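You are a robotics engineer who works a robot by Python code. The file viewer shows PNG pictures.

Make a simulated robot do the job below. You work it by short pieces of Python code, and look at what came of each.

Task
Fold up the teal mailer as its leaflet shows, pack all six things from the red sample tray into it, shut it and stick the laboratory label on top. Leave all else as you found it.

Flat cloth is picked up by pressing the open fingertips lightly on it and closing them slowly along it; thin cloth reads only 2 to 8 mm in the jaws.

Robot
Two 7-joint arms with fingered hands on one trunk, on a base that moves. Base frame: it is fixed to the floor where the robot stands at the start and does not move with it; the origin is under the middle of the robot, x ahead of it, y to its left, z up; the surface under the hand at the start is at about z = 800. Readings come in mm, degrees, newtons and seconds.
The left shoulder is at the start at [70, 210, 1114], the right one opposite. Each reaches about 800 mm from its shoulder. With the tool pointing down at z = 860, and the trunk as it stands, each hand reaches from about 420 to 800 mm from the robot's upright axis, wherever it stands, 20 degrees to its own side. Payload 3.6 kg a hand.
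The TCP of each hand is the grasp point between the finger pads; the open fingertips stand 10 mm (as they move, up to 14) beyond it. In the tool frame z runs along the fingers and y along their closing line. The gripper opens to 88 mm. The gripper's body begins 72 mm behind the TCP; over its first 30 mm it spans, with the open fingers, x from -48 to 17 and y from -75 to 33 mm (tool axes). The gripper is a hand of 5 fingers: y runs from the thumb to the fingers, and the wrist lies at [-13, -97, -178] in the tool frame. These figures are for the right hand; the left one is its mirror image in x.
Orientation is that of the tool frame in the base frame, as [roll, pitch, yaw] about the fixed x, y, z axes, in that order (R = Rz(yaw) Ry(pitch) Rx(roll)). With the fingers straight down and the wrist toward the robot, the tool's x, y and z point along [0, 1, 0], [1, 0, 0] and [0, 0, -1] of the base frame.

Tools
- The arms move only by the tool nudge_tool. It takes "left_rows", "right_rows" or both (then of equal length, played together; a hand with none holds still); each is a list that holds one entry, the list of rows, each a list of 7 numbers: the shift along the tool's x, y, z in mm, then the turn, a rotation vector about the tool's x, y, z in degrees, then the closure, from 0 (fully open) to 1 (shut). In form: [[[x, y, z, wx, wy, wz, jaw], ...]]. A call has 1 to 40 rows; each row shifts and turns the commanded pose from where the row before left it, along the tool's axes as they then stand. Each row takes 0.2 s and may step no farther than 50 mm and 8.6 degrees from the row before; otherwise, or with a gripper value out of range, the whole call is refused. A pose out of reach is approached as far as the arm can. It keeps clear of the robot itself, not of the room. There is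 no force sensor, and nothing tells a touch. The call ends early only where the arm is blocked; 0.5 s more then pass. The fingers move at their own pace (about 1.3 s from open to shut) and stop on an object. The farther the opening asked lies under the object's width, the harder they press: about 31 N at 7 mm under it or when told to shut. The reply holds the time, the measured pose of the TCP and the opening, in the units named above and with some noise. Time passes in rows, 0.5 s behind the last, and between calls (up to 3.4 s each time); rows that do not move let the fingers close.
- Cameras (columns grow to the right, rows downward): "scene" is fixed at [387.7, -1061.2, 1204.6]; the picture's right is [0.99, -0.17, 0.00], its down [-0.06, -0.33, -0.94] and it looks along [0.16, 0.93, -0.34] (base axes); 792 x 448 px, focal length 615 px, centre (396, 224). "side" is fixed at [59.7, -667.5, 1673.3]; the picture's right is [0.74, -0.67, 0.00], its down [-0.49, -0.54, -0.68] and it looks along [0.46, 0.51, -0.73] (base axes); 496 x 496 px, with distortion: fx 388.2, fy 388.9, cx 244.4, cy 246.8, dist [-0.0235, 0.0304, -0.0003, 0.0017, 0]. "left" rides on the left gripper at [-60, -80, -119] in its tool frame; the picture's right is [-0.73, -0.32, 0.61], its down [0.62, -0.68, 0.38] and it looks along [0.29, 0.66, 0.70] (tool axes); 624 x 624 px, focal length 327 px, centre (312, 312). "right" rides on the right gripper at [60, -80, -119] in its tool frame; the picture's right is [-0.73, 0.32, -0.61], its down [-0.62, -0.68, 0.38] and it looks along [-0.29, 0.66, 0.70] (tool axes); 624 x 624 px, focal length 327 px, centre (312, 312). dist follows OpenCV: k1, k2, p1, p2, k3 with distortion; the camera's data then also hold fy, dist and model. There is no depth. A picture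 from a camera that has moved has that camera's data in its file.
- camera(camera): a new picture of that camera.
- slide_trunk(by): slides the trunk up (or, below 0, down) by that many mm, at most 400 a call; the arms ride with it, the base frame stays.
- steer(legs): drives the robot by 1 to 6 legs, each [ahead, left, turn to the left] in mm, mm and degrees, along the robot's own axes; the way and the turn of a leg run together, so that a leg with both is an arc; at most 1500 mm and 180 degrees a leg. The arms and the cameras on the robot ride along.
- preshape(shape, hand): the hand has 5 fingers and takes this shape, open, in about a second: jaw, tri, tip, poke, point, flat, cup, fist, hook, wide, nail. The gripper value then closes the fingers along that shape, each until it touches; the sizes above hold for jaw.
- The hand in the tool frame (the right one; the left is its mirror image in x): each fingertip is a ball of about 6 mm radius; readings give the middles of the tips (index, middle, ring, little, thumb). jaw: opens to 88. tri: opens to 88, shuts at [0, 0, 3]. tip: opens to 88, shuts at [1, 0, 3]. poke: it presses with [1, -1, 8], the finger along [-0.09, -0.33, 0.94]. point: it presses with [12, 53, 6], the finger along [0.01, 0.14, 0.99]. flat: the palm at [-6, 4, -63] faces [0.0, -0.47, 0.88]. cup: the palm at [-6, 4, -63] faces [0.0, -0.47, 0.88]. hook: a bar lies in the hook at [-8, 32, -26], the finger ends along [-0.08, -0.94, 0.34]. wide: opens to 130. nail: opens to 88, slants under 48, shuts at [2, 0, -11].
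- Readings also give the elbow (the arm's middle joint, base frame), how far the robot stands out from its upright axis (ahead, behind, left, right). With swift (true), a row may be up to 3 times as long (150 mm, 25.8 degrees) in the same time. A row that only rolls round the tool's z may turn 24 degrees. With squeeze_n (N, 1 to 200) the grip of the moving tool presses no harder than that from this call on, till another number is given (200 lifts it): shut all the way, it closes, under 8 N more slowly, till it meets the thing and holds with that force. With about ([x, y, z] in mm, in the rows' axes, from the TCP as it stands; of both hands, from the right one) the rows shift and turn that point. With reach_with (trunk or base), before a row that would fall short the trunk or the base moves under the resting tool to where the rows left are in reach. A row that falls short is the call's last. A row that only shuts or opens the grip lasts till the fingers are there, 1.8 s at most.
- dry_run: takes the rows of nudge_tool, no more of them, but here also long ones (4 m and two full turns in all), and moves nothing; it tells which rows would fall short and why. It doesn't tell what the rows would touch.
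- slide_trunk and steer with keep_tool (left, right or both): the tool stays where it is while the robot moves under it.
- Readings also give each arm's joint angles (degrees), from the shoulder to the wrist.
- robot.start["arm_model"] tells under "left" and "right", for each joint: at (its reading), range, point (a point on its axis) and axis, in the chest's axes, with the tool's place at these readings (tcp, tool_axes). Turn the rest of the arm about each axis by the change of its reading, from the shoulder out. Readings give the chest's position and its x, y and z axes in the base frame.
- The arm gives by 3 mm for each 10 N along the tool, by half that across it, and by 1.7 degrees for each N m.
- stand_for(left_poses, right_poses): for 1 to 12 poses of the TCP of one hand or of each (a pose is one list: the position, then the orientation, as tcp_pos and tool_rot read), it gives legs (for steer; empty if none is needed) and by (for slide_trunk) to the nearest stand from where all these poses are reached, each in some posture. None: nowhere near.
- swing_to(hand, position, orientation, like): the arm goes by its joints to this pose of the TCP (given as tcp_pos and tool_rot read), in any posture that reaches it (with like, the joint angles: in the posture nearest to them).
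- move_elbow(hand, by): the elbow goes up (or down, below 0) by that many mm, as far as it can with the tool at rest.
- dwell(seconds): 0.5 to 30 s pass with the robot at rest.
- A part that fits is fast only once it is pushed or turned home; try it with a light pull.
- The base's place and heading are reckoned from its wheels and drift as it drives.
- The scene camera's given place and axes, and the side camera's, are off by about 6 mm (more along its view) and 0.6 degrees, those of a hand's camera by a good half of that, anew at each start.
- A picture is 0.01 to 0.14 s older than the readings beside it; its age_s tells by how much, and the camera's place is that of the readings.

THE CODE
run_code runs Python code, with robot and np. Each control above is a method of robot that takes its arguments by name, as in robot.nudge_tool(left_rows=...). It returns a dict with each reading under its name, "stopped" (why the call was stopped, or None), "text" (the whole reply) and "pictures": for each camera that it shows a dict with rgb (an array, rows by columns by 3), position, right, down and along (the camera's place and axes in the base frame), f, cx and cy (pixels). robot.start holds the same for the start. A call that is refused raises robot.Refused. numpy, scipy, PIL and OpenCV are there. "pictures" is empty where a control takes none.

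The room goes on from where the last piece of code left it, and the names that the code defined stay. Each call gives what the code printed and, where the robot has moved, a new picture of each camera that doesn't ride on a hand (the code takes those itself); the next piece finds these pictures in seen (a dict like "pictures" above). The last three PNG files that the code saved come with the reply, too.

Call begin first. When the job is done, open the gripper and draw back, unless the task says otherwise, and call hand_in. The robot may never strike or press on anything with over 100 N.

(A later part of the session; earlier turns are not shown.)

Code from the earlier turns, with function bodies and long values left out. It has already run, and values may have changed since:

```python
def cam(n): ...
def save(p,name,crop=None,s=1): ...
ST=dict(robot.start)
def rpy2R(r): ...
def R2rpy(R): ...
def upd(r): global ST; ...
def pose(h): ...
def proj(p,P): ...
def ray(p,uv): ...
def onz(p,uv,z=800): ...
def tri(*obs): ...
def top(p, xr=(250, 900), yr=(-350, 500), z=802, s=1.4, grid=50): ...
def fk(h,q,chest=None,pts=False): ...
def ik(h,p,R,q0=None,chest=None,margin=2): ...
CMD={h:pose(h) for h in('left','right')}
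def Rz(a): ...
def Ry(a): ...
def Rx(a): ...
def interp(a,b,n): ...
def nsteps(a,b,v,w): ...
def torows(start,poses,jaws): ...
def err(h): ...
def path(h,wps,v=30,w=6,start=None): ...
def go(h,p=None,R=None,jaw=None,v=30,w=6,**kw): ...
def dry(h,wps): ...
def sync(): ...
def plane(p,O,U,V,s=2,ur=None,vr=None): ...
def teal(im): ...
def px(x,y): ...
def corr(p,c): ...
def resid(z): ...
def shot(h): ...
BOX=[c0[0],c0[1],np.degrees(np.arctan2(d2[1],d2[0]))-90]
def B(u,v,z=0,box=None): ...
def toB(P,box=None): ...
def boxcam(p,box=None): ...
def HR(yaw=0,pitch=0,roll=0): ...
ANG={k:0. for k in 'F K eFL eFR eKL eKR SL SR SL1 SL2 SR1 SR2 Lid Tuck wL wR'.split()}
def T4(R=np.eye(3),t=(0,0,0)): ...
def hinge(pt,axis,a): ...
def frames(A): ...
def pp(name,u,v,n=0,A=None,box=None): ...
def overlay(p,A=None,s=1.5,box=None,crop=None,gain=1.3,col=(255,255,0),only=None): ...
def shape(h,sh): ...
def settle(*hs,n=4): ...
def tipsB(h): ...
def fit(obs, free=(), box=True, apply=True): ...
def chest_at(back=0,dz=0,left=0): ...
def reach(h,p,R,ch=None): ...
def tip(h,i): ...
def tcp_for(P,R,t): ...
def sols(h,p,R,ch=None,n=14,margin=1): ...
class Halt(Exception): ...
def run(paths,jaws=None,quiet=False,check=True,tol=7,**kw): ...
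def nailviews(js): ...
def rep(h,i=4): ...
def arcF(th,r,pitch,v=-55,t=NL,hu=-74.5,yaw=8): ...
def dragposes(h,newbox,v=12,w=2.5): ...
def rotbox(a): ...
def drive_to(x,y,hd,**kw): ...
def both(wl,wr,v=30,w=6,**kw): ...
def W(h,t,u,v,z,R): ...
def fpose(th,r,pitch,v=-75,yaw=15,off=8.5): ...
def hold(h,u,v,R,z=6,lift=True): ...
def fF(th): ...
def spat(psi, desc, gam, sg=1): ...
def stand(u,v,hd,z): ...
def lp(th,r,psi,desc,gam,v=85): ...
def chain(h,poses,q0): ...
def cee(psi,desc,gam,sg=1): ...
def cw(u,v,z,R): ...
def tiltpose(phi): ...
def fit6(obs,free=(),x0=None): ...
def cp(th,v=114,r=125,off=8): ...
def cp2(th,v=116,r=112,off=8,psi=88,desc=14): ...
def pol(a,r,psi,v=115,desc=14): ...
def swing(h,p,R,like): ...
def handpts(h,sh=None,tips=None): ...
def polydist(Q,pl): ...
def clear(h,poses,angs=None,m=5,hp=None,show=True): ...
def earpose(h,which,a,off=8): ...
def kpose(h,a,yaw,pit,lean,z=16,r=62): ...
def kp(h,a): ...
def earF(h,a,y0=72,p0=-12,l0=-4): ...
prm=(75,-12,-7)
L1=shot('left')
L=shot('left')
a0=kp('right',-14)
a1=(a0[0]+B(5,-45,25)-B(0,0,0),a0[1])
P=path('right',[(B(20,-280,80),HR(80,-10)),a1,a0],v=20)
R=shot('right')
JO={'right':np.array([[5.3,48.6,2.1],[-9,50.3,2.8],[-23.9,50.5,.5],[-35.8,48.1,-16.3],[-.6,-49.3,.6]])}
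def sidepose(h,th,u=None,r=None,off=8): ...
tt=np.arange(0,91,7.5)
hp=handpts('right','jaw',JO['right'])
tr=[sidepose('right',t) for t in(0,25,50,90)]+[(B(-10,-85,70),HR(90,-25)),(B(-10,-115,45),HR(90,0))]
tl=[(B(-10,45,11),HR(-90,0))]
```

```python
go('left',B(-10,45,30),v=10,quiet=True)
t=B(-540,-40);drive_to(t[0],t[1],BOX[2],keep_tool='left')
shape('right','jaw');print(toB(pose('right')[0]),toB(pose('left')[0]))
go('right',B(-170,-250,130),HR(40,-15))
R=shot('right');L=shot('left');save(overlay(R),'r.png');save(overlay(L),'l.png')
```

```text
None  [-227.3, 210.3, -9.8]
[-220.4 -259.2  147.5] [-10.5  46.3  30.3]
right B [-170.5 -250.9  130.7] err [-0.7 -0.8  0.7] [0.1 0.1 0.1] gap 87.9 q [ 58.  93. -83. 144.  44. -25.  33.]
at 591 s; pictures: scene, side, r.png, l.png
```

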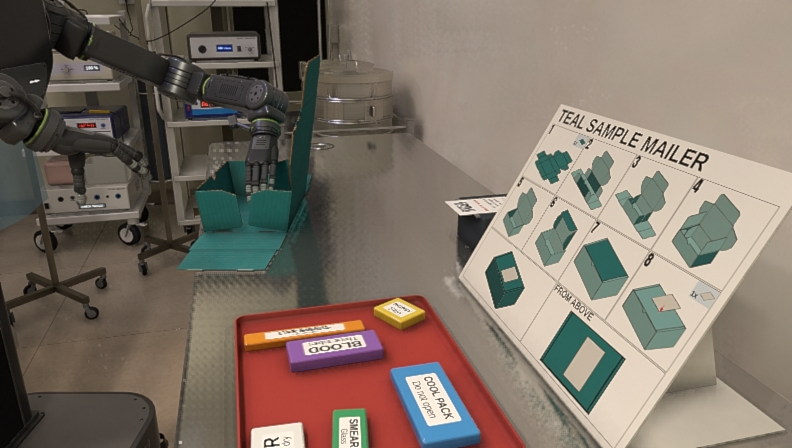

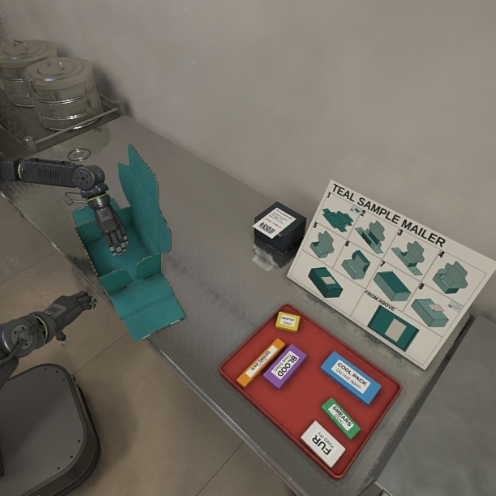

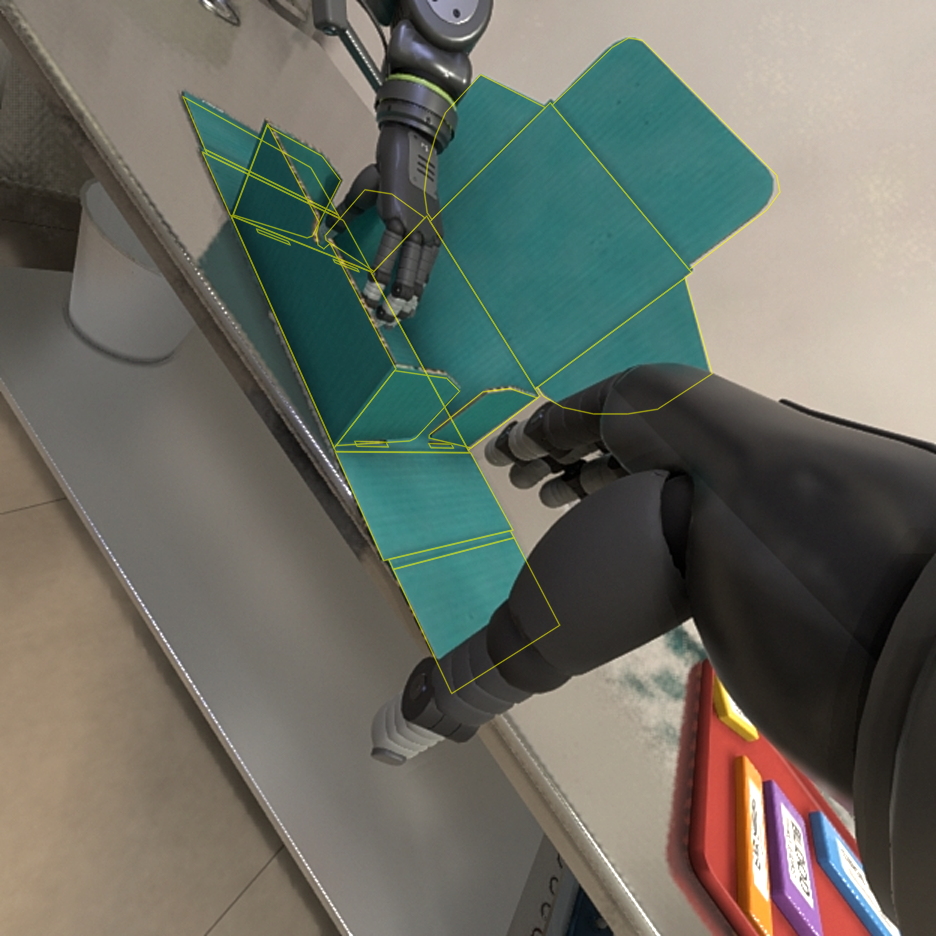

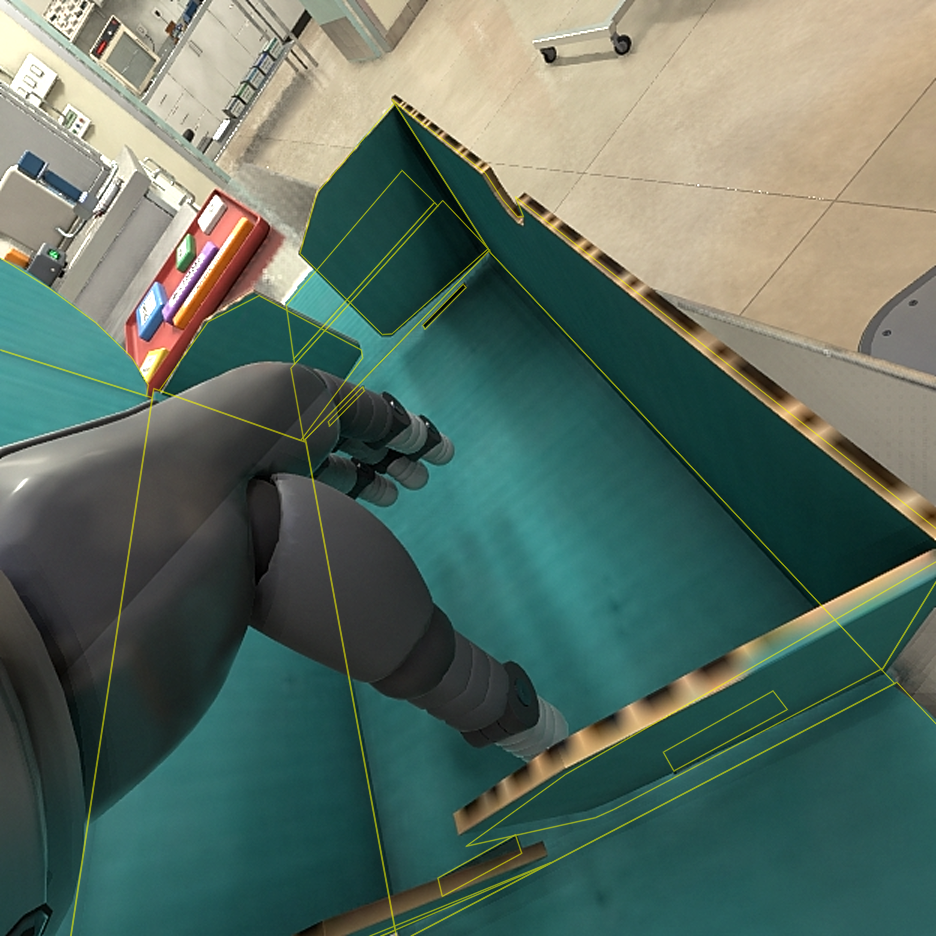

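```python
go('left',B(-10,-5,30),quiet=True);go('left',B(-10,-5,5),v=5,tol=11)
JO['right']=np.array(ST['right_fingertips']);s0=sidepose('right',0)
def sh_(ps,du=0,dv=0,dz=0): return (ps[0]+B(du,dv,dz)-B(0,0,0),ps[1])
P=path('right',[(B(-150,-290,70),HR(25,-35)),sh_(s0,-45,0,15),sh_(s0,-35,0,-6)],v=20);clear('right',P,m=8)
run({'right':P});settle('right',n=1)
run({'right':path('right',[sh_(s0,-35,0,-6),sh_(s0,1,0,-6)],v=6)});print(tipsB('right'))
R=shot('right');save(overlay(R),'r.png')
```

```text
left B [-9.3 -5.6 10.8] err [ 0.6 -0.7  5.8] [-1.3 -0.3  0.2] gap 83.8 q [ 55.  25. -67.  74.  88. -63. -55.]
right 14 poses; wrist/table:-145.7@13, flange/table:-122.3@13, cam/table:-120.6@13, thumb_tip/table:-113.2@13, thumb/table:-110.6@13, palm/table:-73.3@13, little/table:-24.9@13, ring/table:-20.4@13, index/table:-19.8@13, index_tip/table:-18.5@13, middle/table:-18.5@13, middle_tip/table:-17.8@13, ring_tip/table:-17.3@13, little_tip/table:-16.3@13
right B [-114.2 -279.3  -57.4] err [-0.2  0.8  1. ] [ 0.  -0.2  0.1] gap 88.1 q [  12.   47.  -78.   78. -106.  -79.  155.]
right B [ -78.2 -279.2  -58.2] err [-0.2  0.9  0.2] [-0.   0.3 -0.4] gap 88.1 q [   9.   43.  -66.   74. -112.  -71.  159.]
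[[ -63.1 -270.7  -12.4]
 [ -57.8 -284.3  -11.7]
 [ -58.7 -299.3  -11.1]
 [ -71.3 -313.3  -10. ]
 [ -92.7 -282.1 -106. ]]
at 600 s; pictures: scene, side, r.png
```

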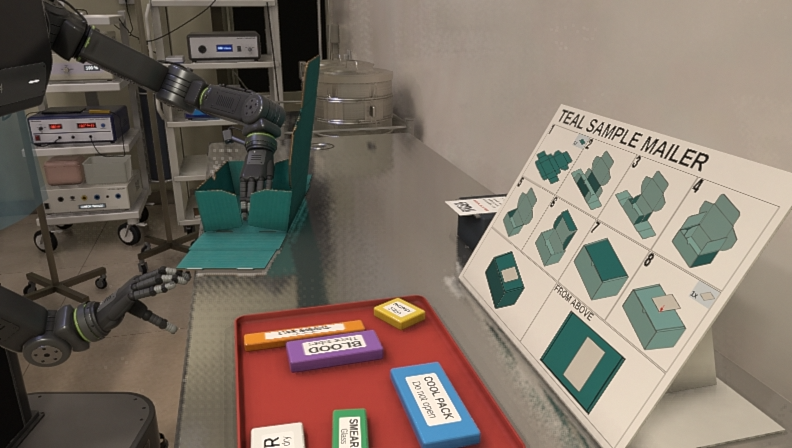

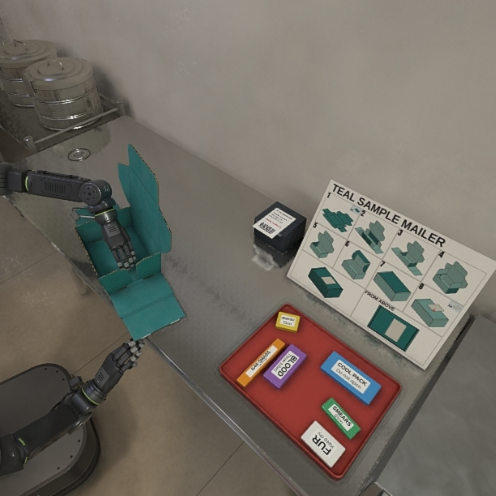

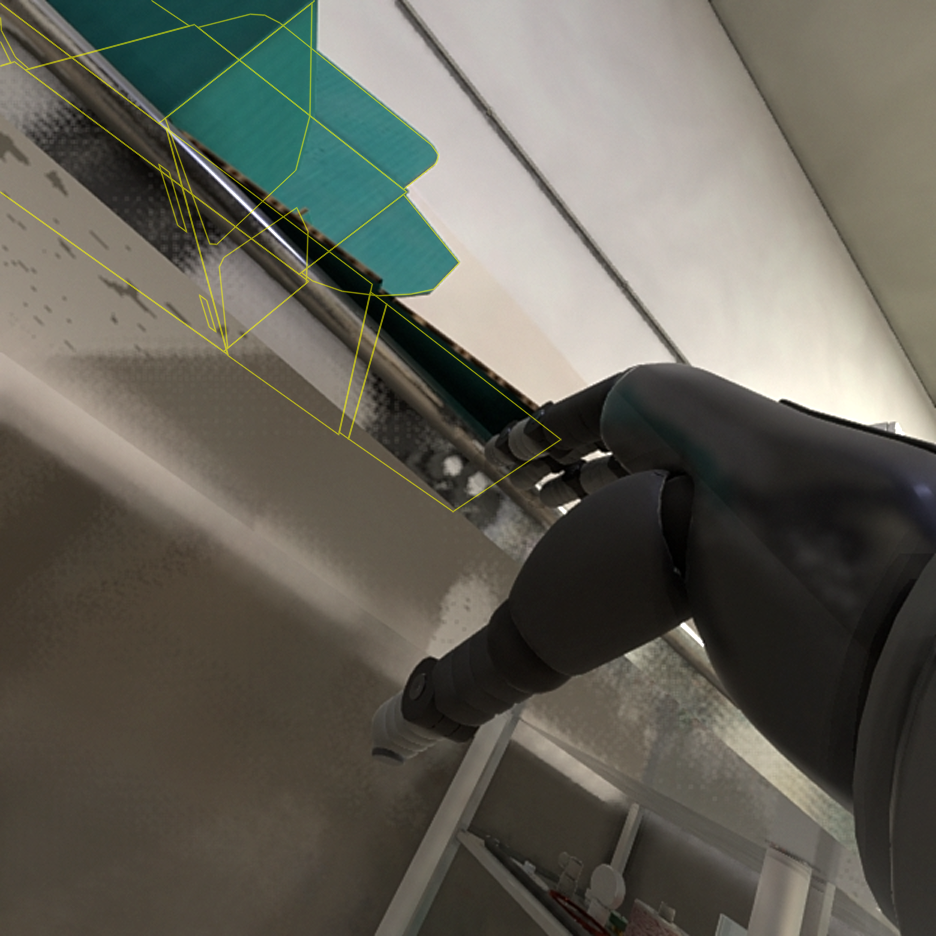

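```python
P=path('right',[sidepose('right',t) for t in np.arange(0,91,2.5)],v=12,w=4)
r=robot.dry_run(right_rows=[torows(CMD['right'],P[:40],[0]*40)]);print(len(P),r['text'][:400])
run({'right':path('right',[sidepose('right',t) for t in np.arange(0,56,2.5)],v=12,w=4)});print(tipsB('right')[0])
L=shot('left');save(overlay(L,{'SR':55}),'l.png')
```

```text
37 right hand would fall short: row 17, 18, 19, 20, 21, 22, 23, 24, 25, 26, 27, 28, 29, 30, 31, 32, 33 (row 17: joint 3, 7 at its end (1 is at the shoulder); short by 6.0 mm and 3.0 degrees; another posture of the arm reaches the last pose; with reach_with the robot looks for a place from which the rows are in reach)
right fingertips at the last pose, as now bent (base frame): [[277.0, 36.0, 949.0], 
Traceback (most recent call last):
  File "code91", line 4, in <module>
    run({'right':path('right',[sidepose('right',t) for t in np.arange(0,56,2.5)],v=12,w=4)});print(tipsB('right')[0])
    ~~~^^^^^^^^^^^^^^^^^^^^^^^^^^^^^^^^^^^^^^^^^^^^^^^^^^^^^^^^^^^^^^^^^^^^^^^^^^^^^^^^^^^^^
  File "code20", line 13, in run
    if 'fall short' in t: raise Halt('DRY '+t[:420])
                          ^^^^^^^^^^^^^^^^^^^^^^^^^^
Halt: DRY right hand would fall short: row 17, 18, 19, 20, 21, 22, 23 (row 17: joint 3, 7 at its end (1 is at the shoulder); short by 6.0 mm and 3.0 degrees; another posture of the arm reaches the last pose; with reach_with the robot looks for a place from which the rows are in reach)
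right fingertips at the last pose, as now bent (base frame): [[246.0, -45.0, 918.0], [257.0, -52.0, 919.0], [267.0, -63.0, 920.0], [267.0, -82.0
at 602 s; pictures: scene, side
```

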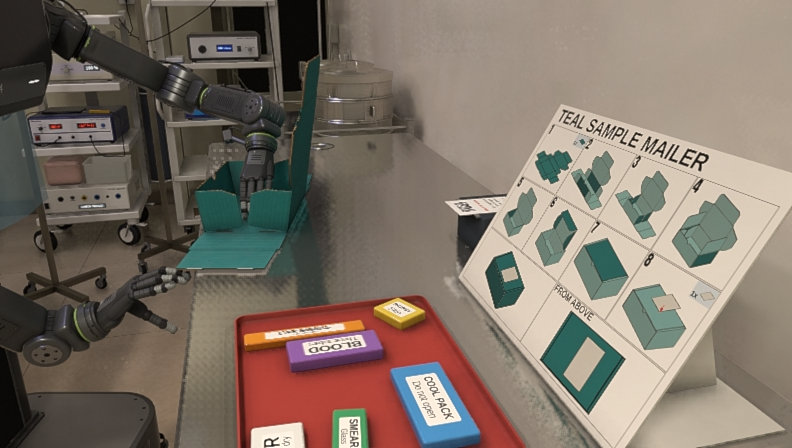

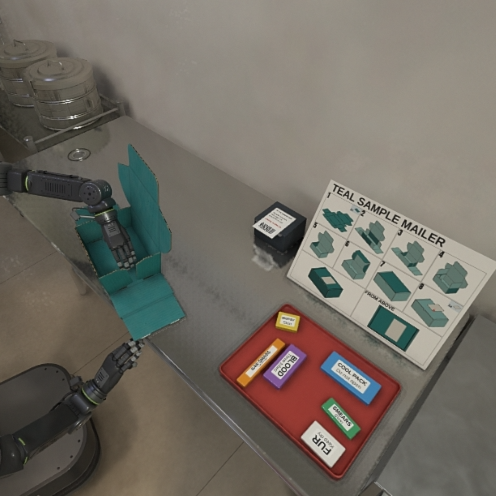

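```python
tr=[sidepose('right',t) for t in(0,12,25,37,50,65,80,90)]+[(B(-10,-85,70),HR(90,-25)),(B(-10,-115,45),HR(90,0))]
for s_ in sols('right',*tr[0],n=12)[:8]: print(s_)
for o in chain('right',tr,[0,40,-50,74,60,70,-20]): print(o)
```

```text
(26, array([ -8.,  31., -30.,  75.,  37.,  55.,  -8.]), array([-485., -397.,  100.]))
(22, array([ -4.,  36., -39.,  75.,  47.,  59., -13.]), array([-469., -415.,  110.]))
(22, array([ -4.,  36., -39.,  75.,  47.,  59., -13.]), array([-469., -415.,  110.]))
(16, array([  3.,  41., -54.,  75.,  60.,  65., -19.]), array([-442., -434.,  126.]))
(9, array([  11.,   45.,  -70.,   75., -110.,  -72.,  158.]), array([-415., -445.,  139.]))
(3, array([ 19.,  46., -82.,  75.,  78.,  78., -24.]), array([-392., -450.,  150.]))
(2, array([ 21.,  46., -85.,  75.,  80.,  79., -24.]), array([-387., -450.,  153.]))
(1, array([ 22.,  46., -88.,  75., -99., -80., 156.]), array([-382., -450.,  155.]))
(array([  2.,  41., -53.,  75.,  59.,  65., -18.]), np.float64(0.0), array([-445., -433.,  124.]), array([-271., -334.,  -90.]))
(array([  3.,  47., -53.,  84.,  59.,  59., -17.]), np.float64(0.0), array([-443., -458.,  146.]), array([-260., -349.,  -54.]))
(array([  7.,  53., -55.,  88.,  56.,  54.,  -9.]), np.float64(0.0), array([-429., -482.,  172.]), array([-236., -370.,  -17.]))
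(array([ 18.,  61., -61.,  92.,  46.,  47.,   7.]), np.float64(0.0), array([-407., -506.,  213.]), array([-202., -401.,   32.]))
(array([ 35.,  64., -72.,  90.,  27.,  44.,  32.]), np.float64(0.0), array([-375., -514.,  246.]), array([-152., -419.,   82.]))
(array([ 57.,  61., -86.,  84.,   3.,  49.,  60.]), np.float64(0.0), array([-323., -502.,  277.]), array([ -77., -414.,  144.]))
(array([ 73.,  48., -95.,  70., -12.,  63.,  74.]), np.float64(0.0), array([-258., -459.,  302.]), array([   3., -377.,  197.]))
(array([ 76.,  47., -97.,  75., -14.,  58.,  78.]), np.float64(0.0), array([-251., -455.,  311.]), array([   3., -349.,  213.]))
(array([  78.,   36., -105.,   76.,  -21.,   43.,   85.]), np.float64(0.0), array([-214., -406.,  308.]), array([   3., -248.,  190.]))
(array([  94.,   28., -126.,   79.,  -35.,   37.,  106.]), np.float64(0.0), array([-190., -373.,  374.]), array([   3., -212.,  223.]))
at 602 s; pictures: none, as the robot has not moved
```

```python
pl=shot('left');pr=shot('right');ps=shot('side');pc=shot('scene')
a=overlay(pl,s=1.2);b=overlay(pr,s=1.2)
save(np.hstack([a,b]),'a.png');save(ps,'b.png',s=2);save(pc,'c.png',s=1.6)
print(ST['left_joint angles'],ST['right_joint angles'],tipsB('right'),tipsB('left'))
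```

```text
[55.1, 24.9, -66.5, 74.2, 88.4, -62.9, -55.2] [9.0, 43.0, -65.7, 74.0, -112.4, -70.7, 158.9] [[ -63.1 -270.7  -12.4]
 [ -57.8 -284.3  -11.7]
 [ -58.7 -299.3  -11.1]
 [ -71.3 -313.3  -10. ]
 [ -92.7 -282.1 -106. ]] [[-14.5 -53.8  10.1]
 [ -1.3 -56.1   8.6]
 [ 12.8 -55.6  11.5]
 [ 26.8 -51.9  28.6]
 [ -9.   41.8   8.9]]
at 604 s; pictures: a.png, b.png, c.png
```

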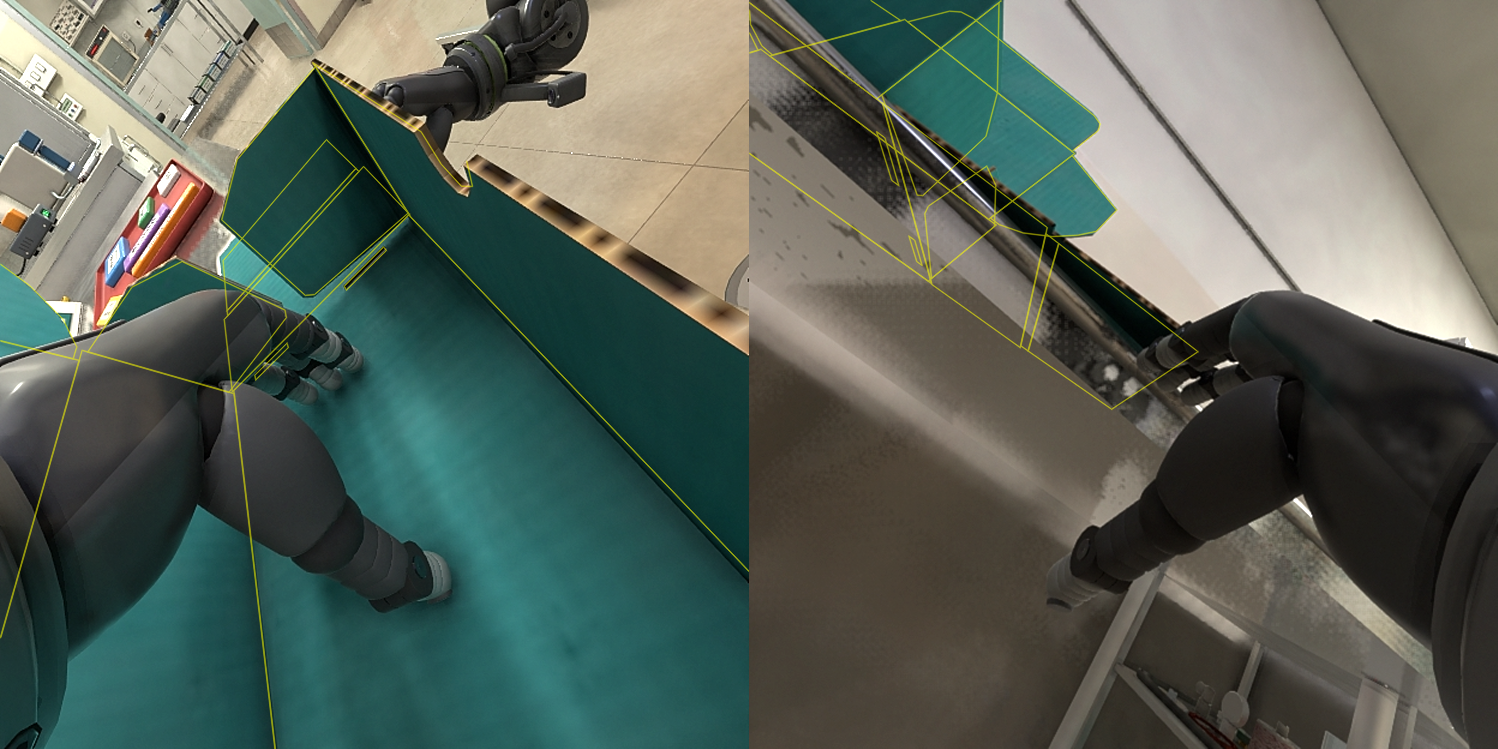

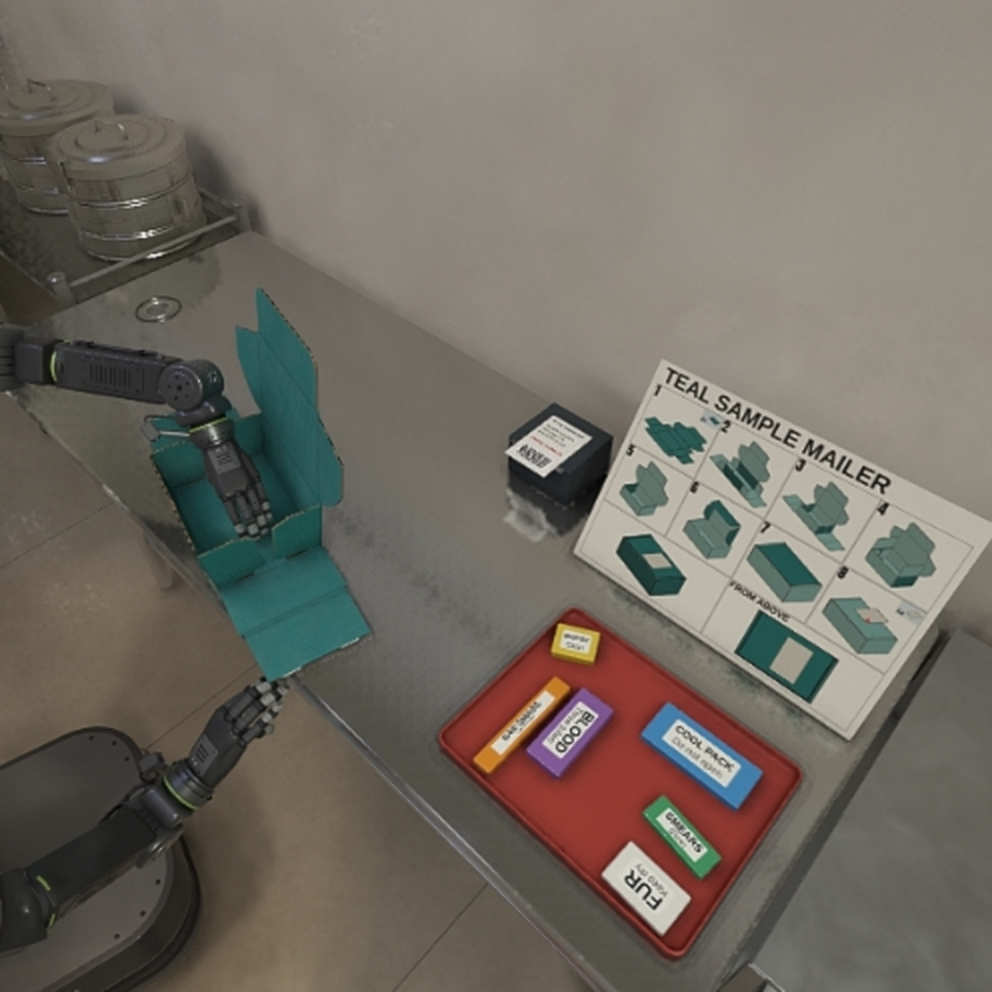

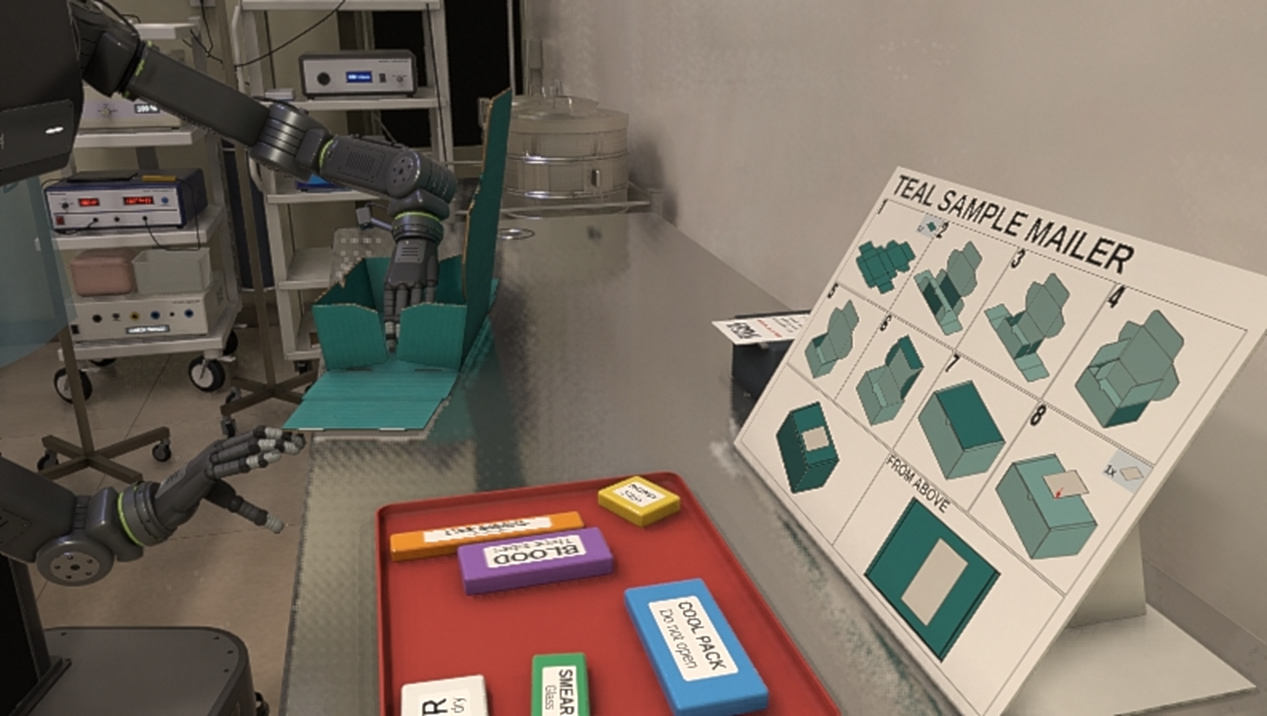

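```python
s0=sidepose('right',0)
print(toB(CMD['right'][0]),toB(s0[0]))
for du,dv,dz in [(-45,0,-6),(-80,-20,0),(-100,-40,20),(-80,-60,60)]:
    p,R_=sh_(s0,du,dv,dz)
    qa,ea=ik('right',p,R_,np.array(ST['right_joint angles']),margin=2)
    qb,eb=ik('right',p,R_,np.array([0,40,-50,74,60,70,-20.]),margin=6)
    print(du,dv,dz,qa.round(0),round(ea,1),qb.round(0),round(eb,1))
    nm,P,r=handpts('right')
    mx=[]
    for s in np.linspace(0,1,11):
        pq,Rq=fk('right',qa+(qb-qa)*s)[:2]
        Wd=toB(pq+P@Rq.T); mx.append((Wd[:,0].max().round(0),Wd[:,1].max().round(0),Wd[:,2].min().round(0)))
    print(np.array(mx).T)
```

```text
[ -77.8 -280.1  -58.4] [ -78.8 -280.1  -52.4]
-45 0 -6 [   4.   46.  -66.   79. -113.  -75.  157.] 0.0 [ -4.  43. -53.  79.  58.  69. -20.] 0.0
[[-104.  -83.  -94. -125. -157. -179. -184. -172. -146. -117. -104.]
 [-241. -251. -258. -259. -256. -214. -172. -149. -157. -200. -241.]
 [-106. -169. -221. -256. -271. -269. -251. -219. -179. -139. -106.]]
-80 -20 0 [  -0.   51.  -67.   83. -113.  -79.  156.] 0.0 [ -9.  47. -53.  83.  59.  73. -20.] 0.0
[[-139. -118. -131. -166. -201. -224. -229. -215. -185. -153. -139.]
 [-261. -272. -280. -281. -278. -235. -190. -165. -173. -217. -261.]
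 [-100. -166. -219. -253. -269. -267. -247. -216. -175. -134. -100.]]
-100 -40 20 [  -7.   56.  -62.   89. -114.  -79.  157.] 0.0 [-13.  53. -52.  89.  60.  75. -21.] 0.0
[[-159. -138. -153. -188. -225. -249. -254. -238. -208. -174. -159.]
 [-281. -292. -301. -302. -299. -253. -208. -183. -191. -236. -281.]
 [ -80. -147. -200. -235. -252. -249. -227. -194. -154. -113.  -80.]]
-80 -60 60 [  -2.   64.  -66.   96. -108.  -78.  155.] 0.0 [-13.  61. -49.  96.  65.  72. -22.] 0.0
[[-139. -118. -131. -165. -201. -225. -230. -215. -186. -154. -139.]
 [-301. -311. -320. -321. -316. -271. -227. -203. -212. -257. -301.]
 [ -40. -106. -159. -193. -208. -205. -186. -154. -113.  -72.  -40.]]
at 604 s; pictures: none, as the robot has not moved
```

```python
run({'right':path('right',[sh_(s0,-45,0,-6),sh_(s0,-90,-50,40)],v=30)})
try:
    swing('right',*sh_(s0,-90,-50,40),like=[-10,55,-50,90,60,72,-20])
except Exception as e: print(e)
print(ST['left_joint angles'],err('left'))
```

```text
right B [-167.9 -329.4  -14.1] err [ 1.1  0.5 -1.7] [-0.   0.4 -0.3] gap 88.1 q [ -13.   58.  -52.   93. -116.  -74.  157.]
[-13.7  56.7 -49.9  92.8  62.5  73.  -21.5] 0.0003094130379071681 [-297.4 -377.7 -222.5] [-163.9 -224.8  -12.4]
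None [-15.8, 56.1, -47.0, 93.1, 61.0, 71.9, -21.0] [-169.1 -331.6  -13.6]
[55.1, 24.8, -66.5, 74.0, 88.4, -62.9, -55.3] (array([ 0.6, -0.6,  5.7]), array([-1.4, -0.1,  0.1]))
at 612 s; pictures: scene, side
```

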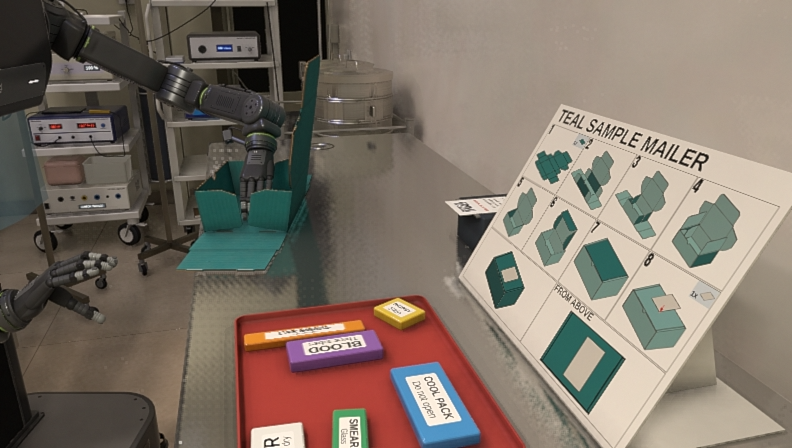

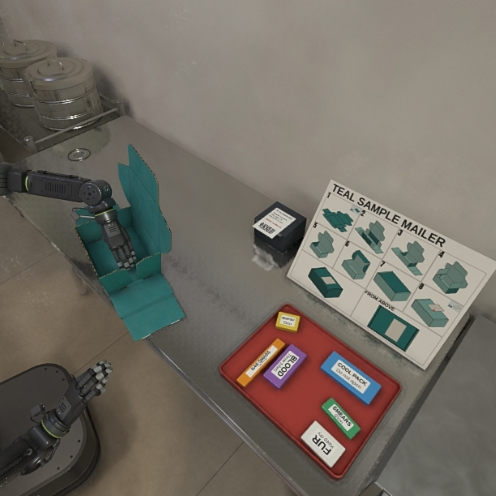

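```python
run({'right':path('right',[sh_(s0,-40,0,-6)],v=30)})
run({'right':path('right',[sh_(s0,1,0,-6)],v=12)})
print(tipsB('right'))
ths=[0,5,10,15,20,25,30,35]
dry('right',[sidepose('right',t) for t in ths+[45,55,65,75,85,90]])
run({'right':path('right',[sidepose('right',t) for t in ths],v=8,w=3)})
print(tipsB('right'))
pl=shot('left');pr=shot('right')
a=overlay(pl,{'SR':35},s=1.2);b=overlay(pr,{'SR':35},s=1.2)
save(np.hstack([a,b]),'a.png')
```

```text
right B [-119.1 -279.6  -56.9] err [-0.2  0.5  1.5] [-0.  0. -0.] gap 88.1 q [ -6.  41. -48.  80.  55.  66. -19.]
right B [ -78.7 -279.6  -57. ] err [-0.8  0.6  1.4] [-0.   0.1 -0. ] gap 88.1 q [ -0.  39. -48.  74.  54.  63. -16.]
[[ -63.8 -271.   -11.1]
 [ -58.5 -284.6  -10.4]
 [ -59.3 -299.6   -9.9]
 [ -71.7 -313.7   -8.8]
 [ -93.1 -282.6 -104.8]]
every row is in reach
right fingertips at the last pose, as now bent (base frame): [[276.0, 38.0, 951.0], [290.0, 37.0, 951.0], [303.0, 33.0, 953.0], [313.0, 18.0, 962.0], [267.0, -43.0, 895.0]]
right B [ -55.  -261.7   40. ] err [1.7 1.6 2.5] [ 0.2 -0.1  0.1] gap 86.1 q [ 11.  60. -54.  93.  45.  45.   6.]
[[ -41.4 -243.9   84.5]
 [ -29.9 -254.3   84. ]
 [ -24.6 -268.2   85.1]
 [ -30.3 -286.2   88. ]
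 [ -71.  -273.8   -5.8]]
at 622 s; pictures: scene, side, a.png
```

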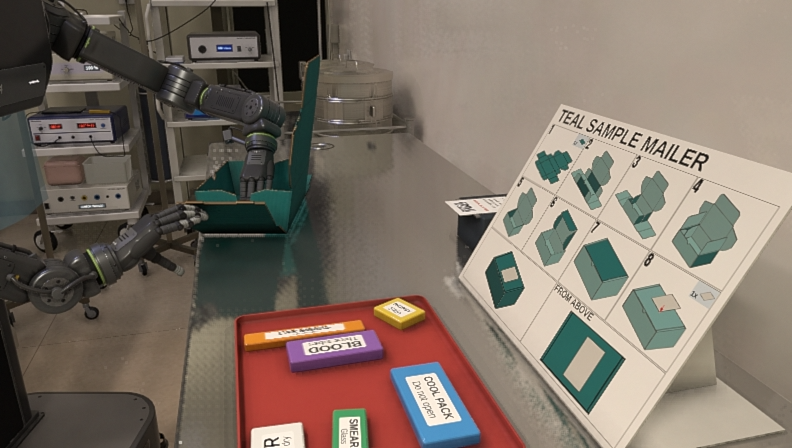

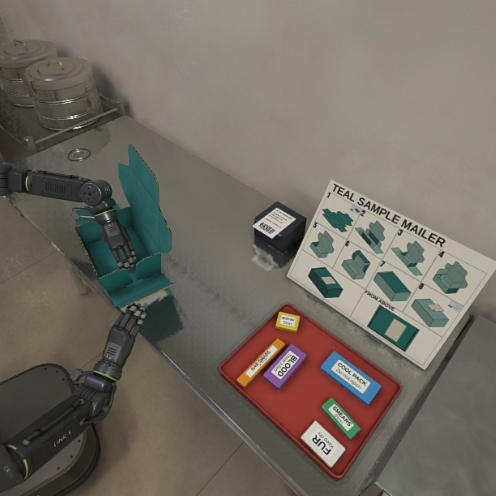

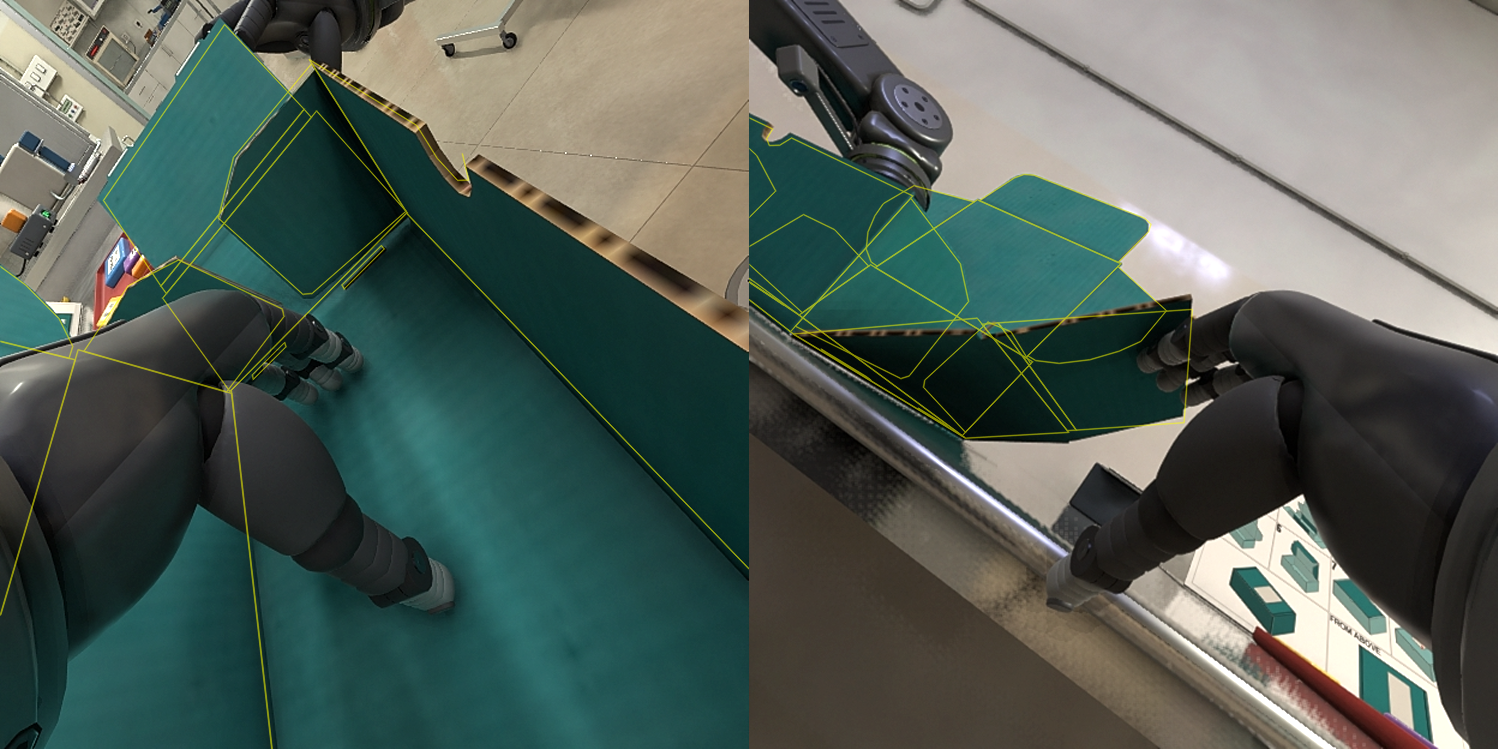

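```python
ths=[40,45,50,55,60,65,70,75,80]
clear('right',[sidepose('right',t) for t in ths],[{'SR':t} for t in ths])
run({'right':path('right',[sidepose('right',t) for t in ths],v=10,w=4)})
print(tipsB('right'))
pl=shot('left');pr=shot('right')
a=overlay(pl,{'SR':80},s=1.2);b=overlay(pr,{'SR':80},s=1.2)
save(np.hstack([a,b]),'a.png')
```

```text
right 9 poses; wrist/table:-5.8@0, index/SR2:-5.4@0, thumb_tip/table:-2.8@0, middle_tip/SR2:-2.1@8, middle/SR2:-0.8@8, index_tip/SR2:-0.5@0, thumb/table:0.7@0, ring_tip/SR2:0.7@8, ring/SR2:1.6@8
right B [ -10.1 -189.3  118.6] err [-0.1  1.9  1.5] [ 0.1 -0.   0.1] gap 86.3 q [ 70.  49. -89.  72. -16.  63.  77.]
[[ -15.6 -151.   145.1]
 [  -1.  -148.5  147. ]
 [  13.5 -150.9  149.7]
 [  25.6 -162.3  160.5]
 [ -10.1 -227.9   86.8]]
at 629 s; pictures: scene, side, a.png
```

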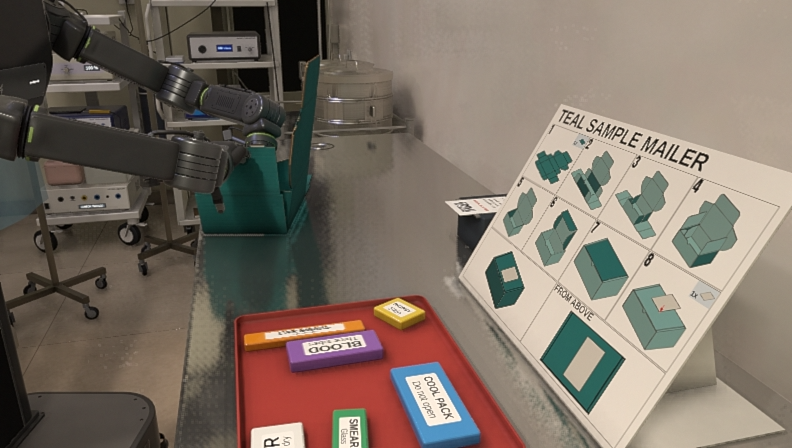

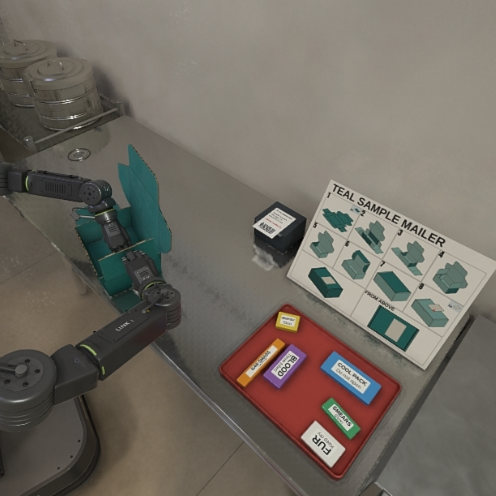

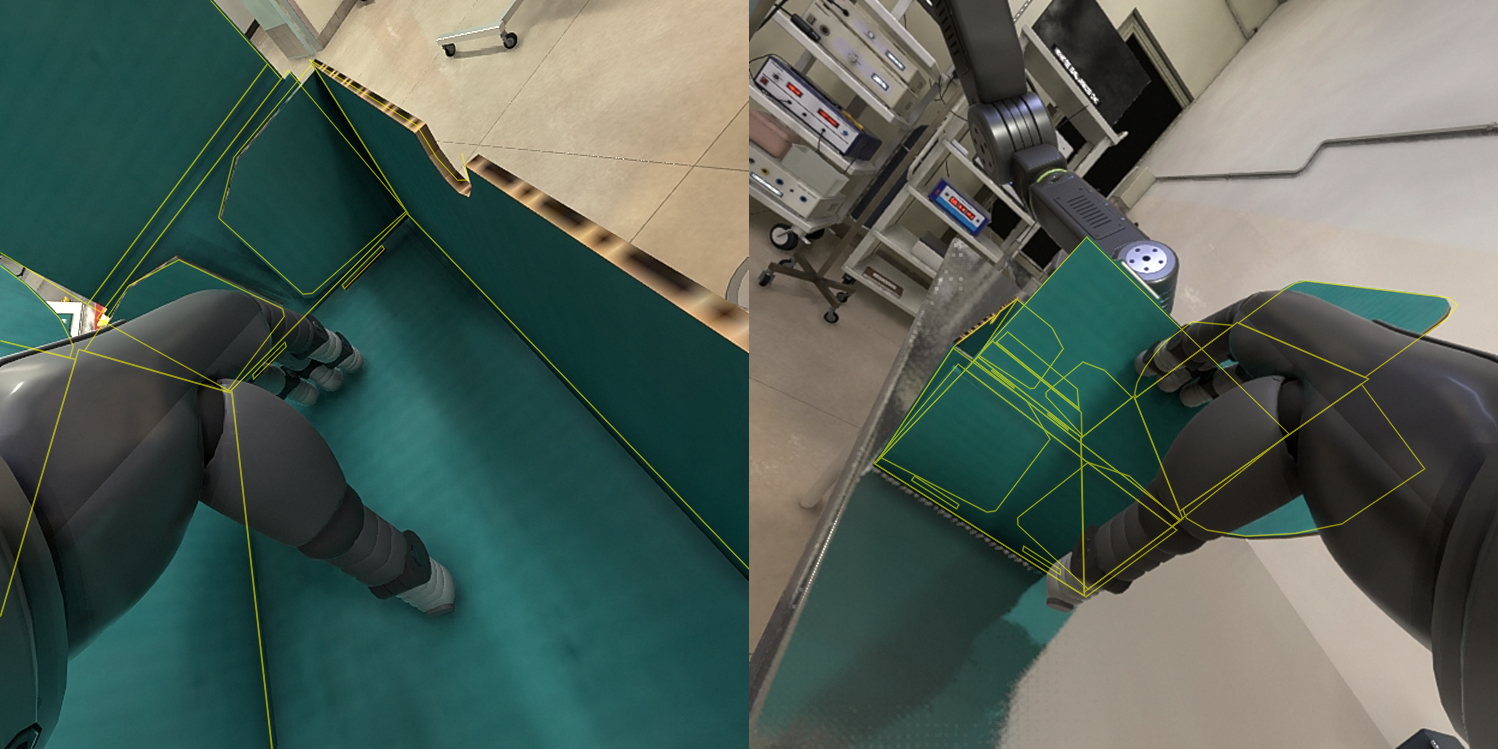

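```python
ths=[75,70,65,60,55,50,45,40]
run({'right':path('right',[sidepose('right',t) for t in ths],v=14,w=5)})
Rl=HR(-90,0)
clear('left',[(B(-10,45,10),Rl),(B(-10,45,28),Rl)],m=12)
dry('left',[(B(-10,-5,24),Rl),(B(-10,45,24),Rl),(B(-10,45,5),Rl)])
pr=shot('right');save(overlay(pr,{'SR':40},s=1.2),'a.png')
```

```text
right B [ -52.9 -256.5   51.4] err [0.8 1.9 2.3] [ 0.2 -0.2  0.1] gap 84.9 q [ 17.  62. -58.  93.  39.  44.  14.]
left 2 poses; middle_tip/base:-3.4@0, thumb_tip/base:-2.2@0, index_tip/base:-1.1@0, middle_tip/table:-0.4@0, ring_tip/base:0.1@0, thumb_tip/table:0.8@0, index_tip/table:1.9@0, middle/base:1.9@0, ring_tip/table:3.1@0, thumb/base:3.6@0, index/base:4.1@0, middle/table:4.9@0, ring/base:5.4@0, thumb/table:6.6@0, index/table:7.1@0, ring/table:8.4@0
every row is in reach
left fingertips at the last pose, as now bent (base frame): [[296.0, 157.0, 803.0], [309.0, 153.0, 801.0], [323.0, 151.0, 805.0], [337.0, 152.0, 821.0], [316.0, 250.0, 804.0]]
at 632 s; pictures: scene, side, a.png
```

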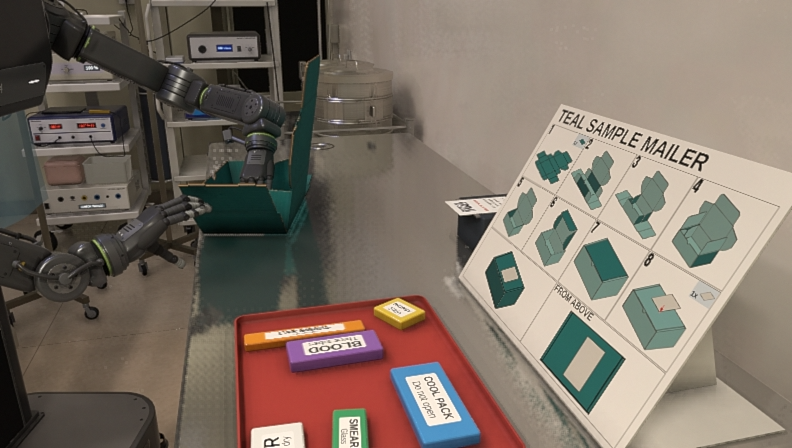

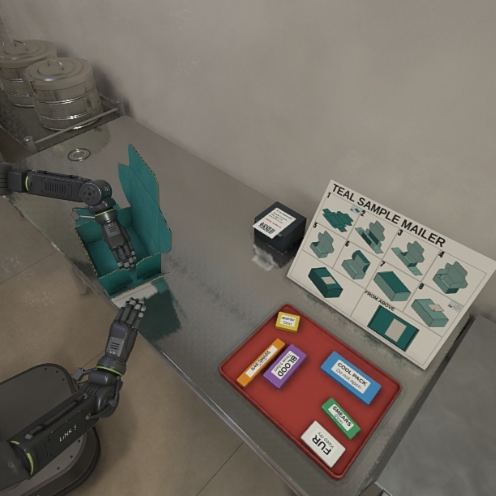

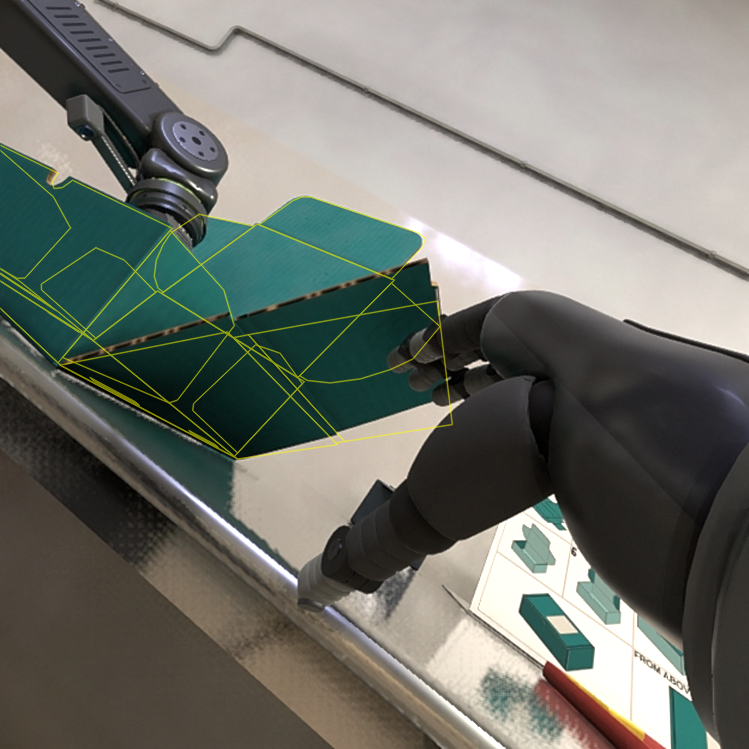

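```python
hold('left',-10,45,Rl,z=5)
ths=[45,50,55,60,65,70,75,80,85,88]
run({'right':path('right',[sidepose('right',t) for t in ths],v=14,w=5)})
print(tipsB('right'),tipsB('left'))
pl=shot('left');pr=shot('right')
a=overlay(pl,{'SR':88},s=1.2);b=overlay(pr,{'SR':88},s=1.2)
save(np.hstack([a,b]),'a.png')
```

```text
left B [-9.6 43.3 10.9] err [ 0.1 -1.7  5.9] [-1.2 -0.2  0.2] gap 84.3 q [ 54.  31. -65.  76.  92. -64. -59.]
right B [  -9.8 -170.8  125.9] err [0.1 1.5 3.6] [ 0.2 -0.1  0.2] gap 87.1 q [ 72.  49. -90.  76. -20.  58.  82.]
[[ -14.3 -130.3  151.2]
 [  -0.6 -128.9  151.4]
 [  13.6 -130.6  154.8]
 [  25.7 -141.5  166.3]
 [  -9.7 -211.1   96.3]] [[-13.8  -3.1  10.4]
 [  0.2  -4.8   9.6]
 [ 13.5  -4.8  11.8]
 [ 27.4  -1.   28.9]
 [ -9.6  92.4  10.3]]
at 642 s; pictures: scene, side, a.png
```

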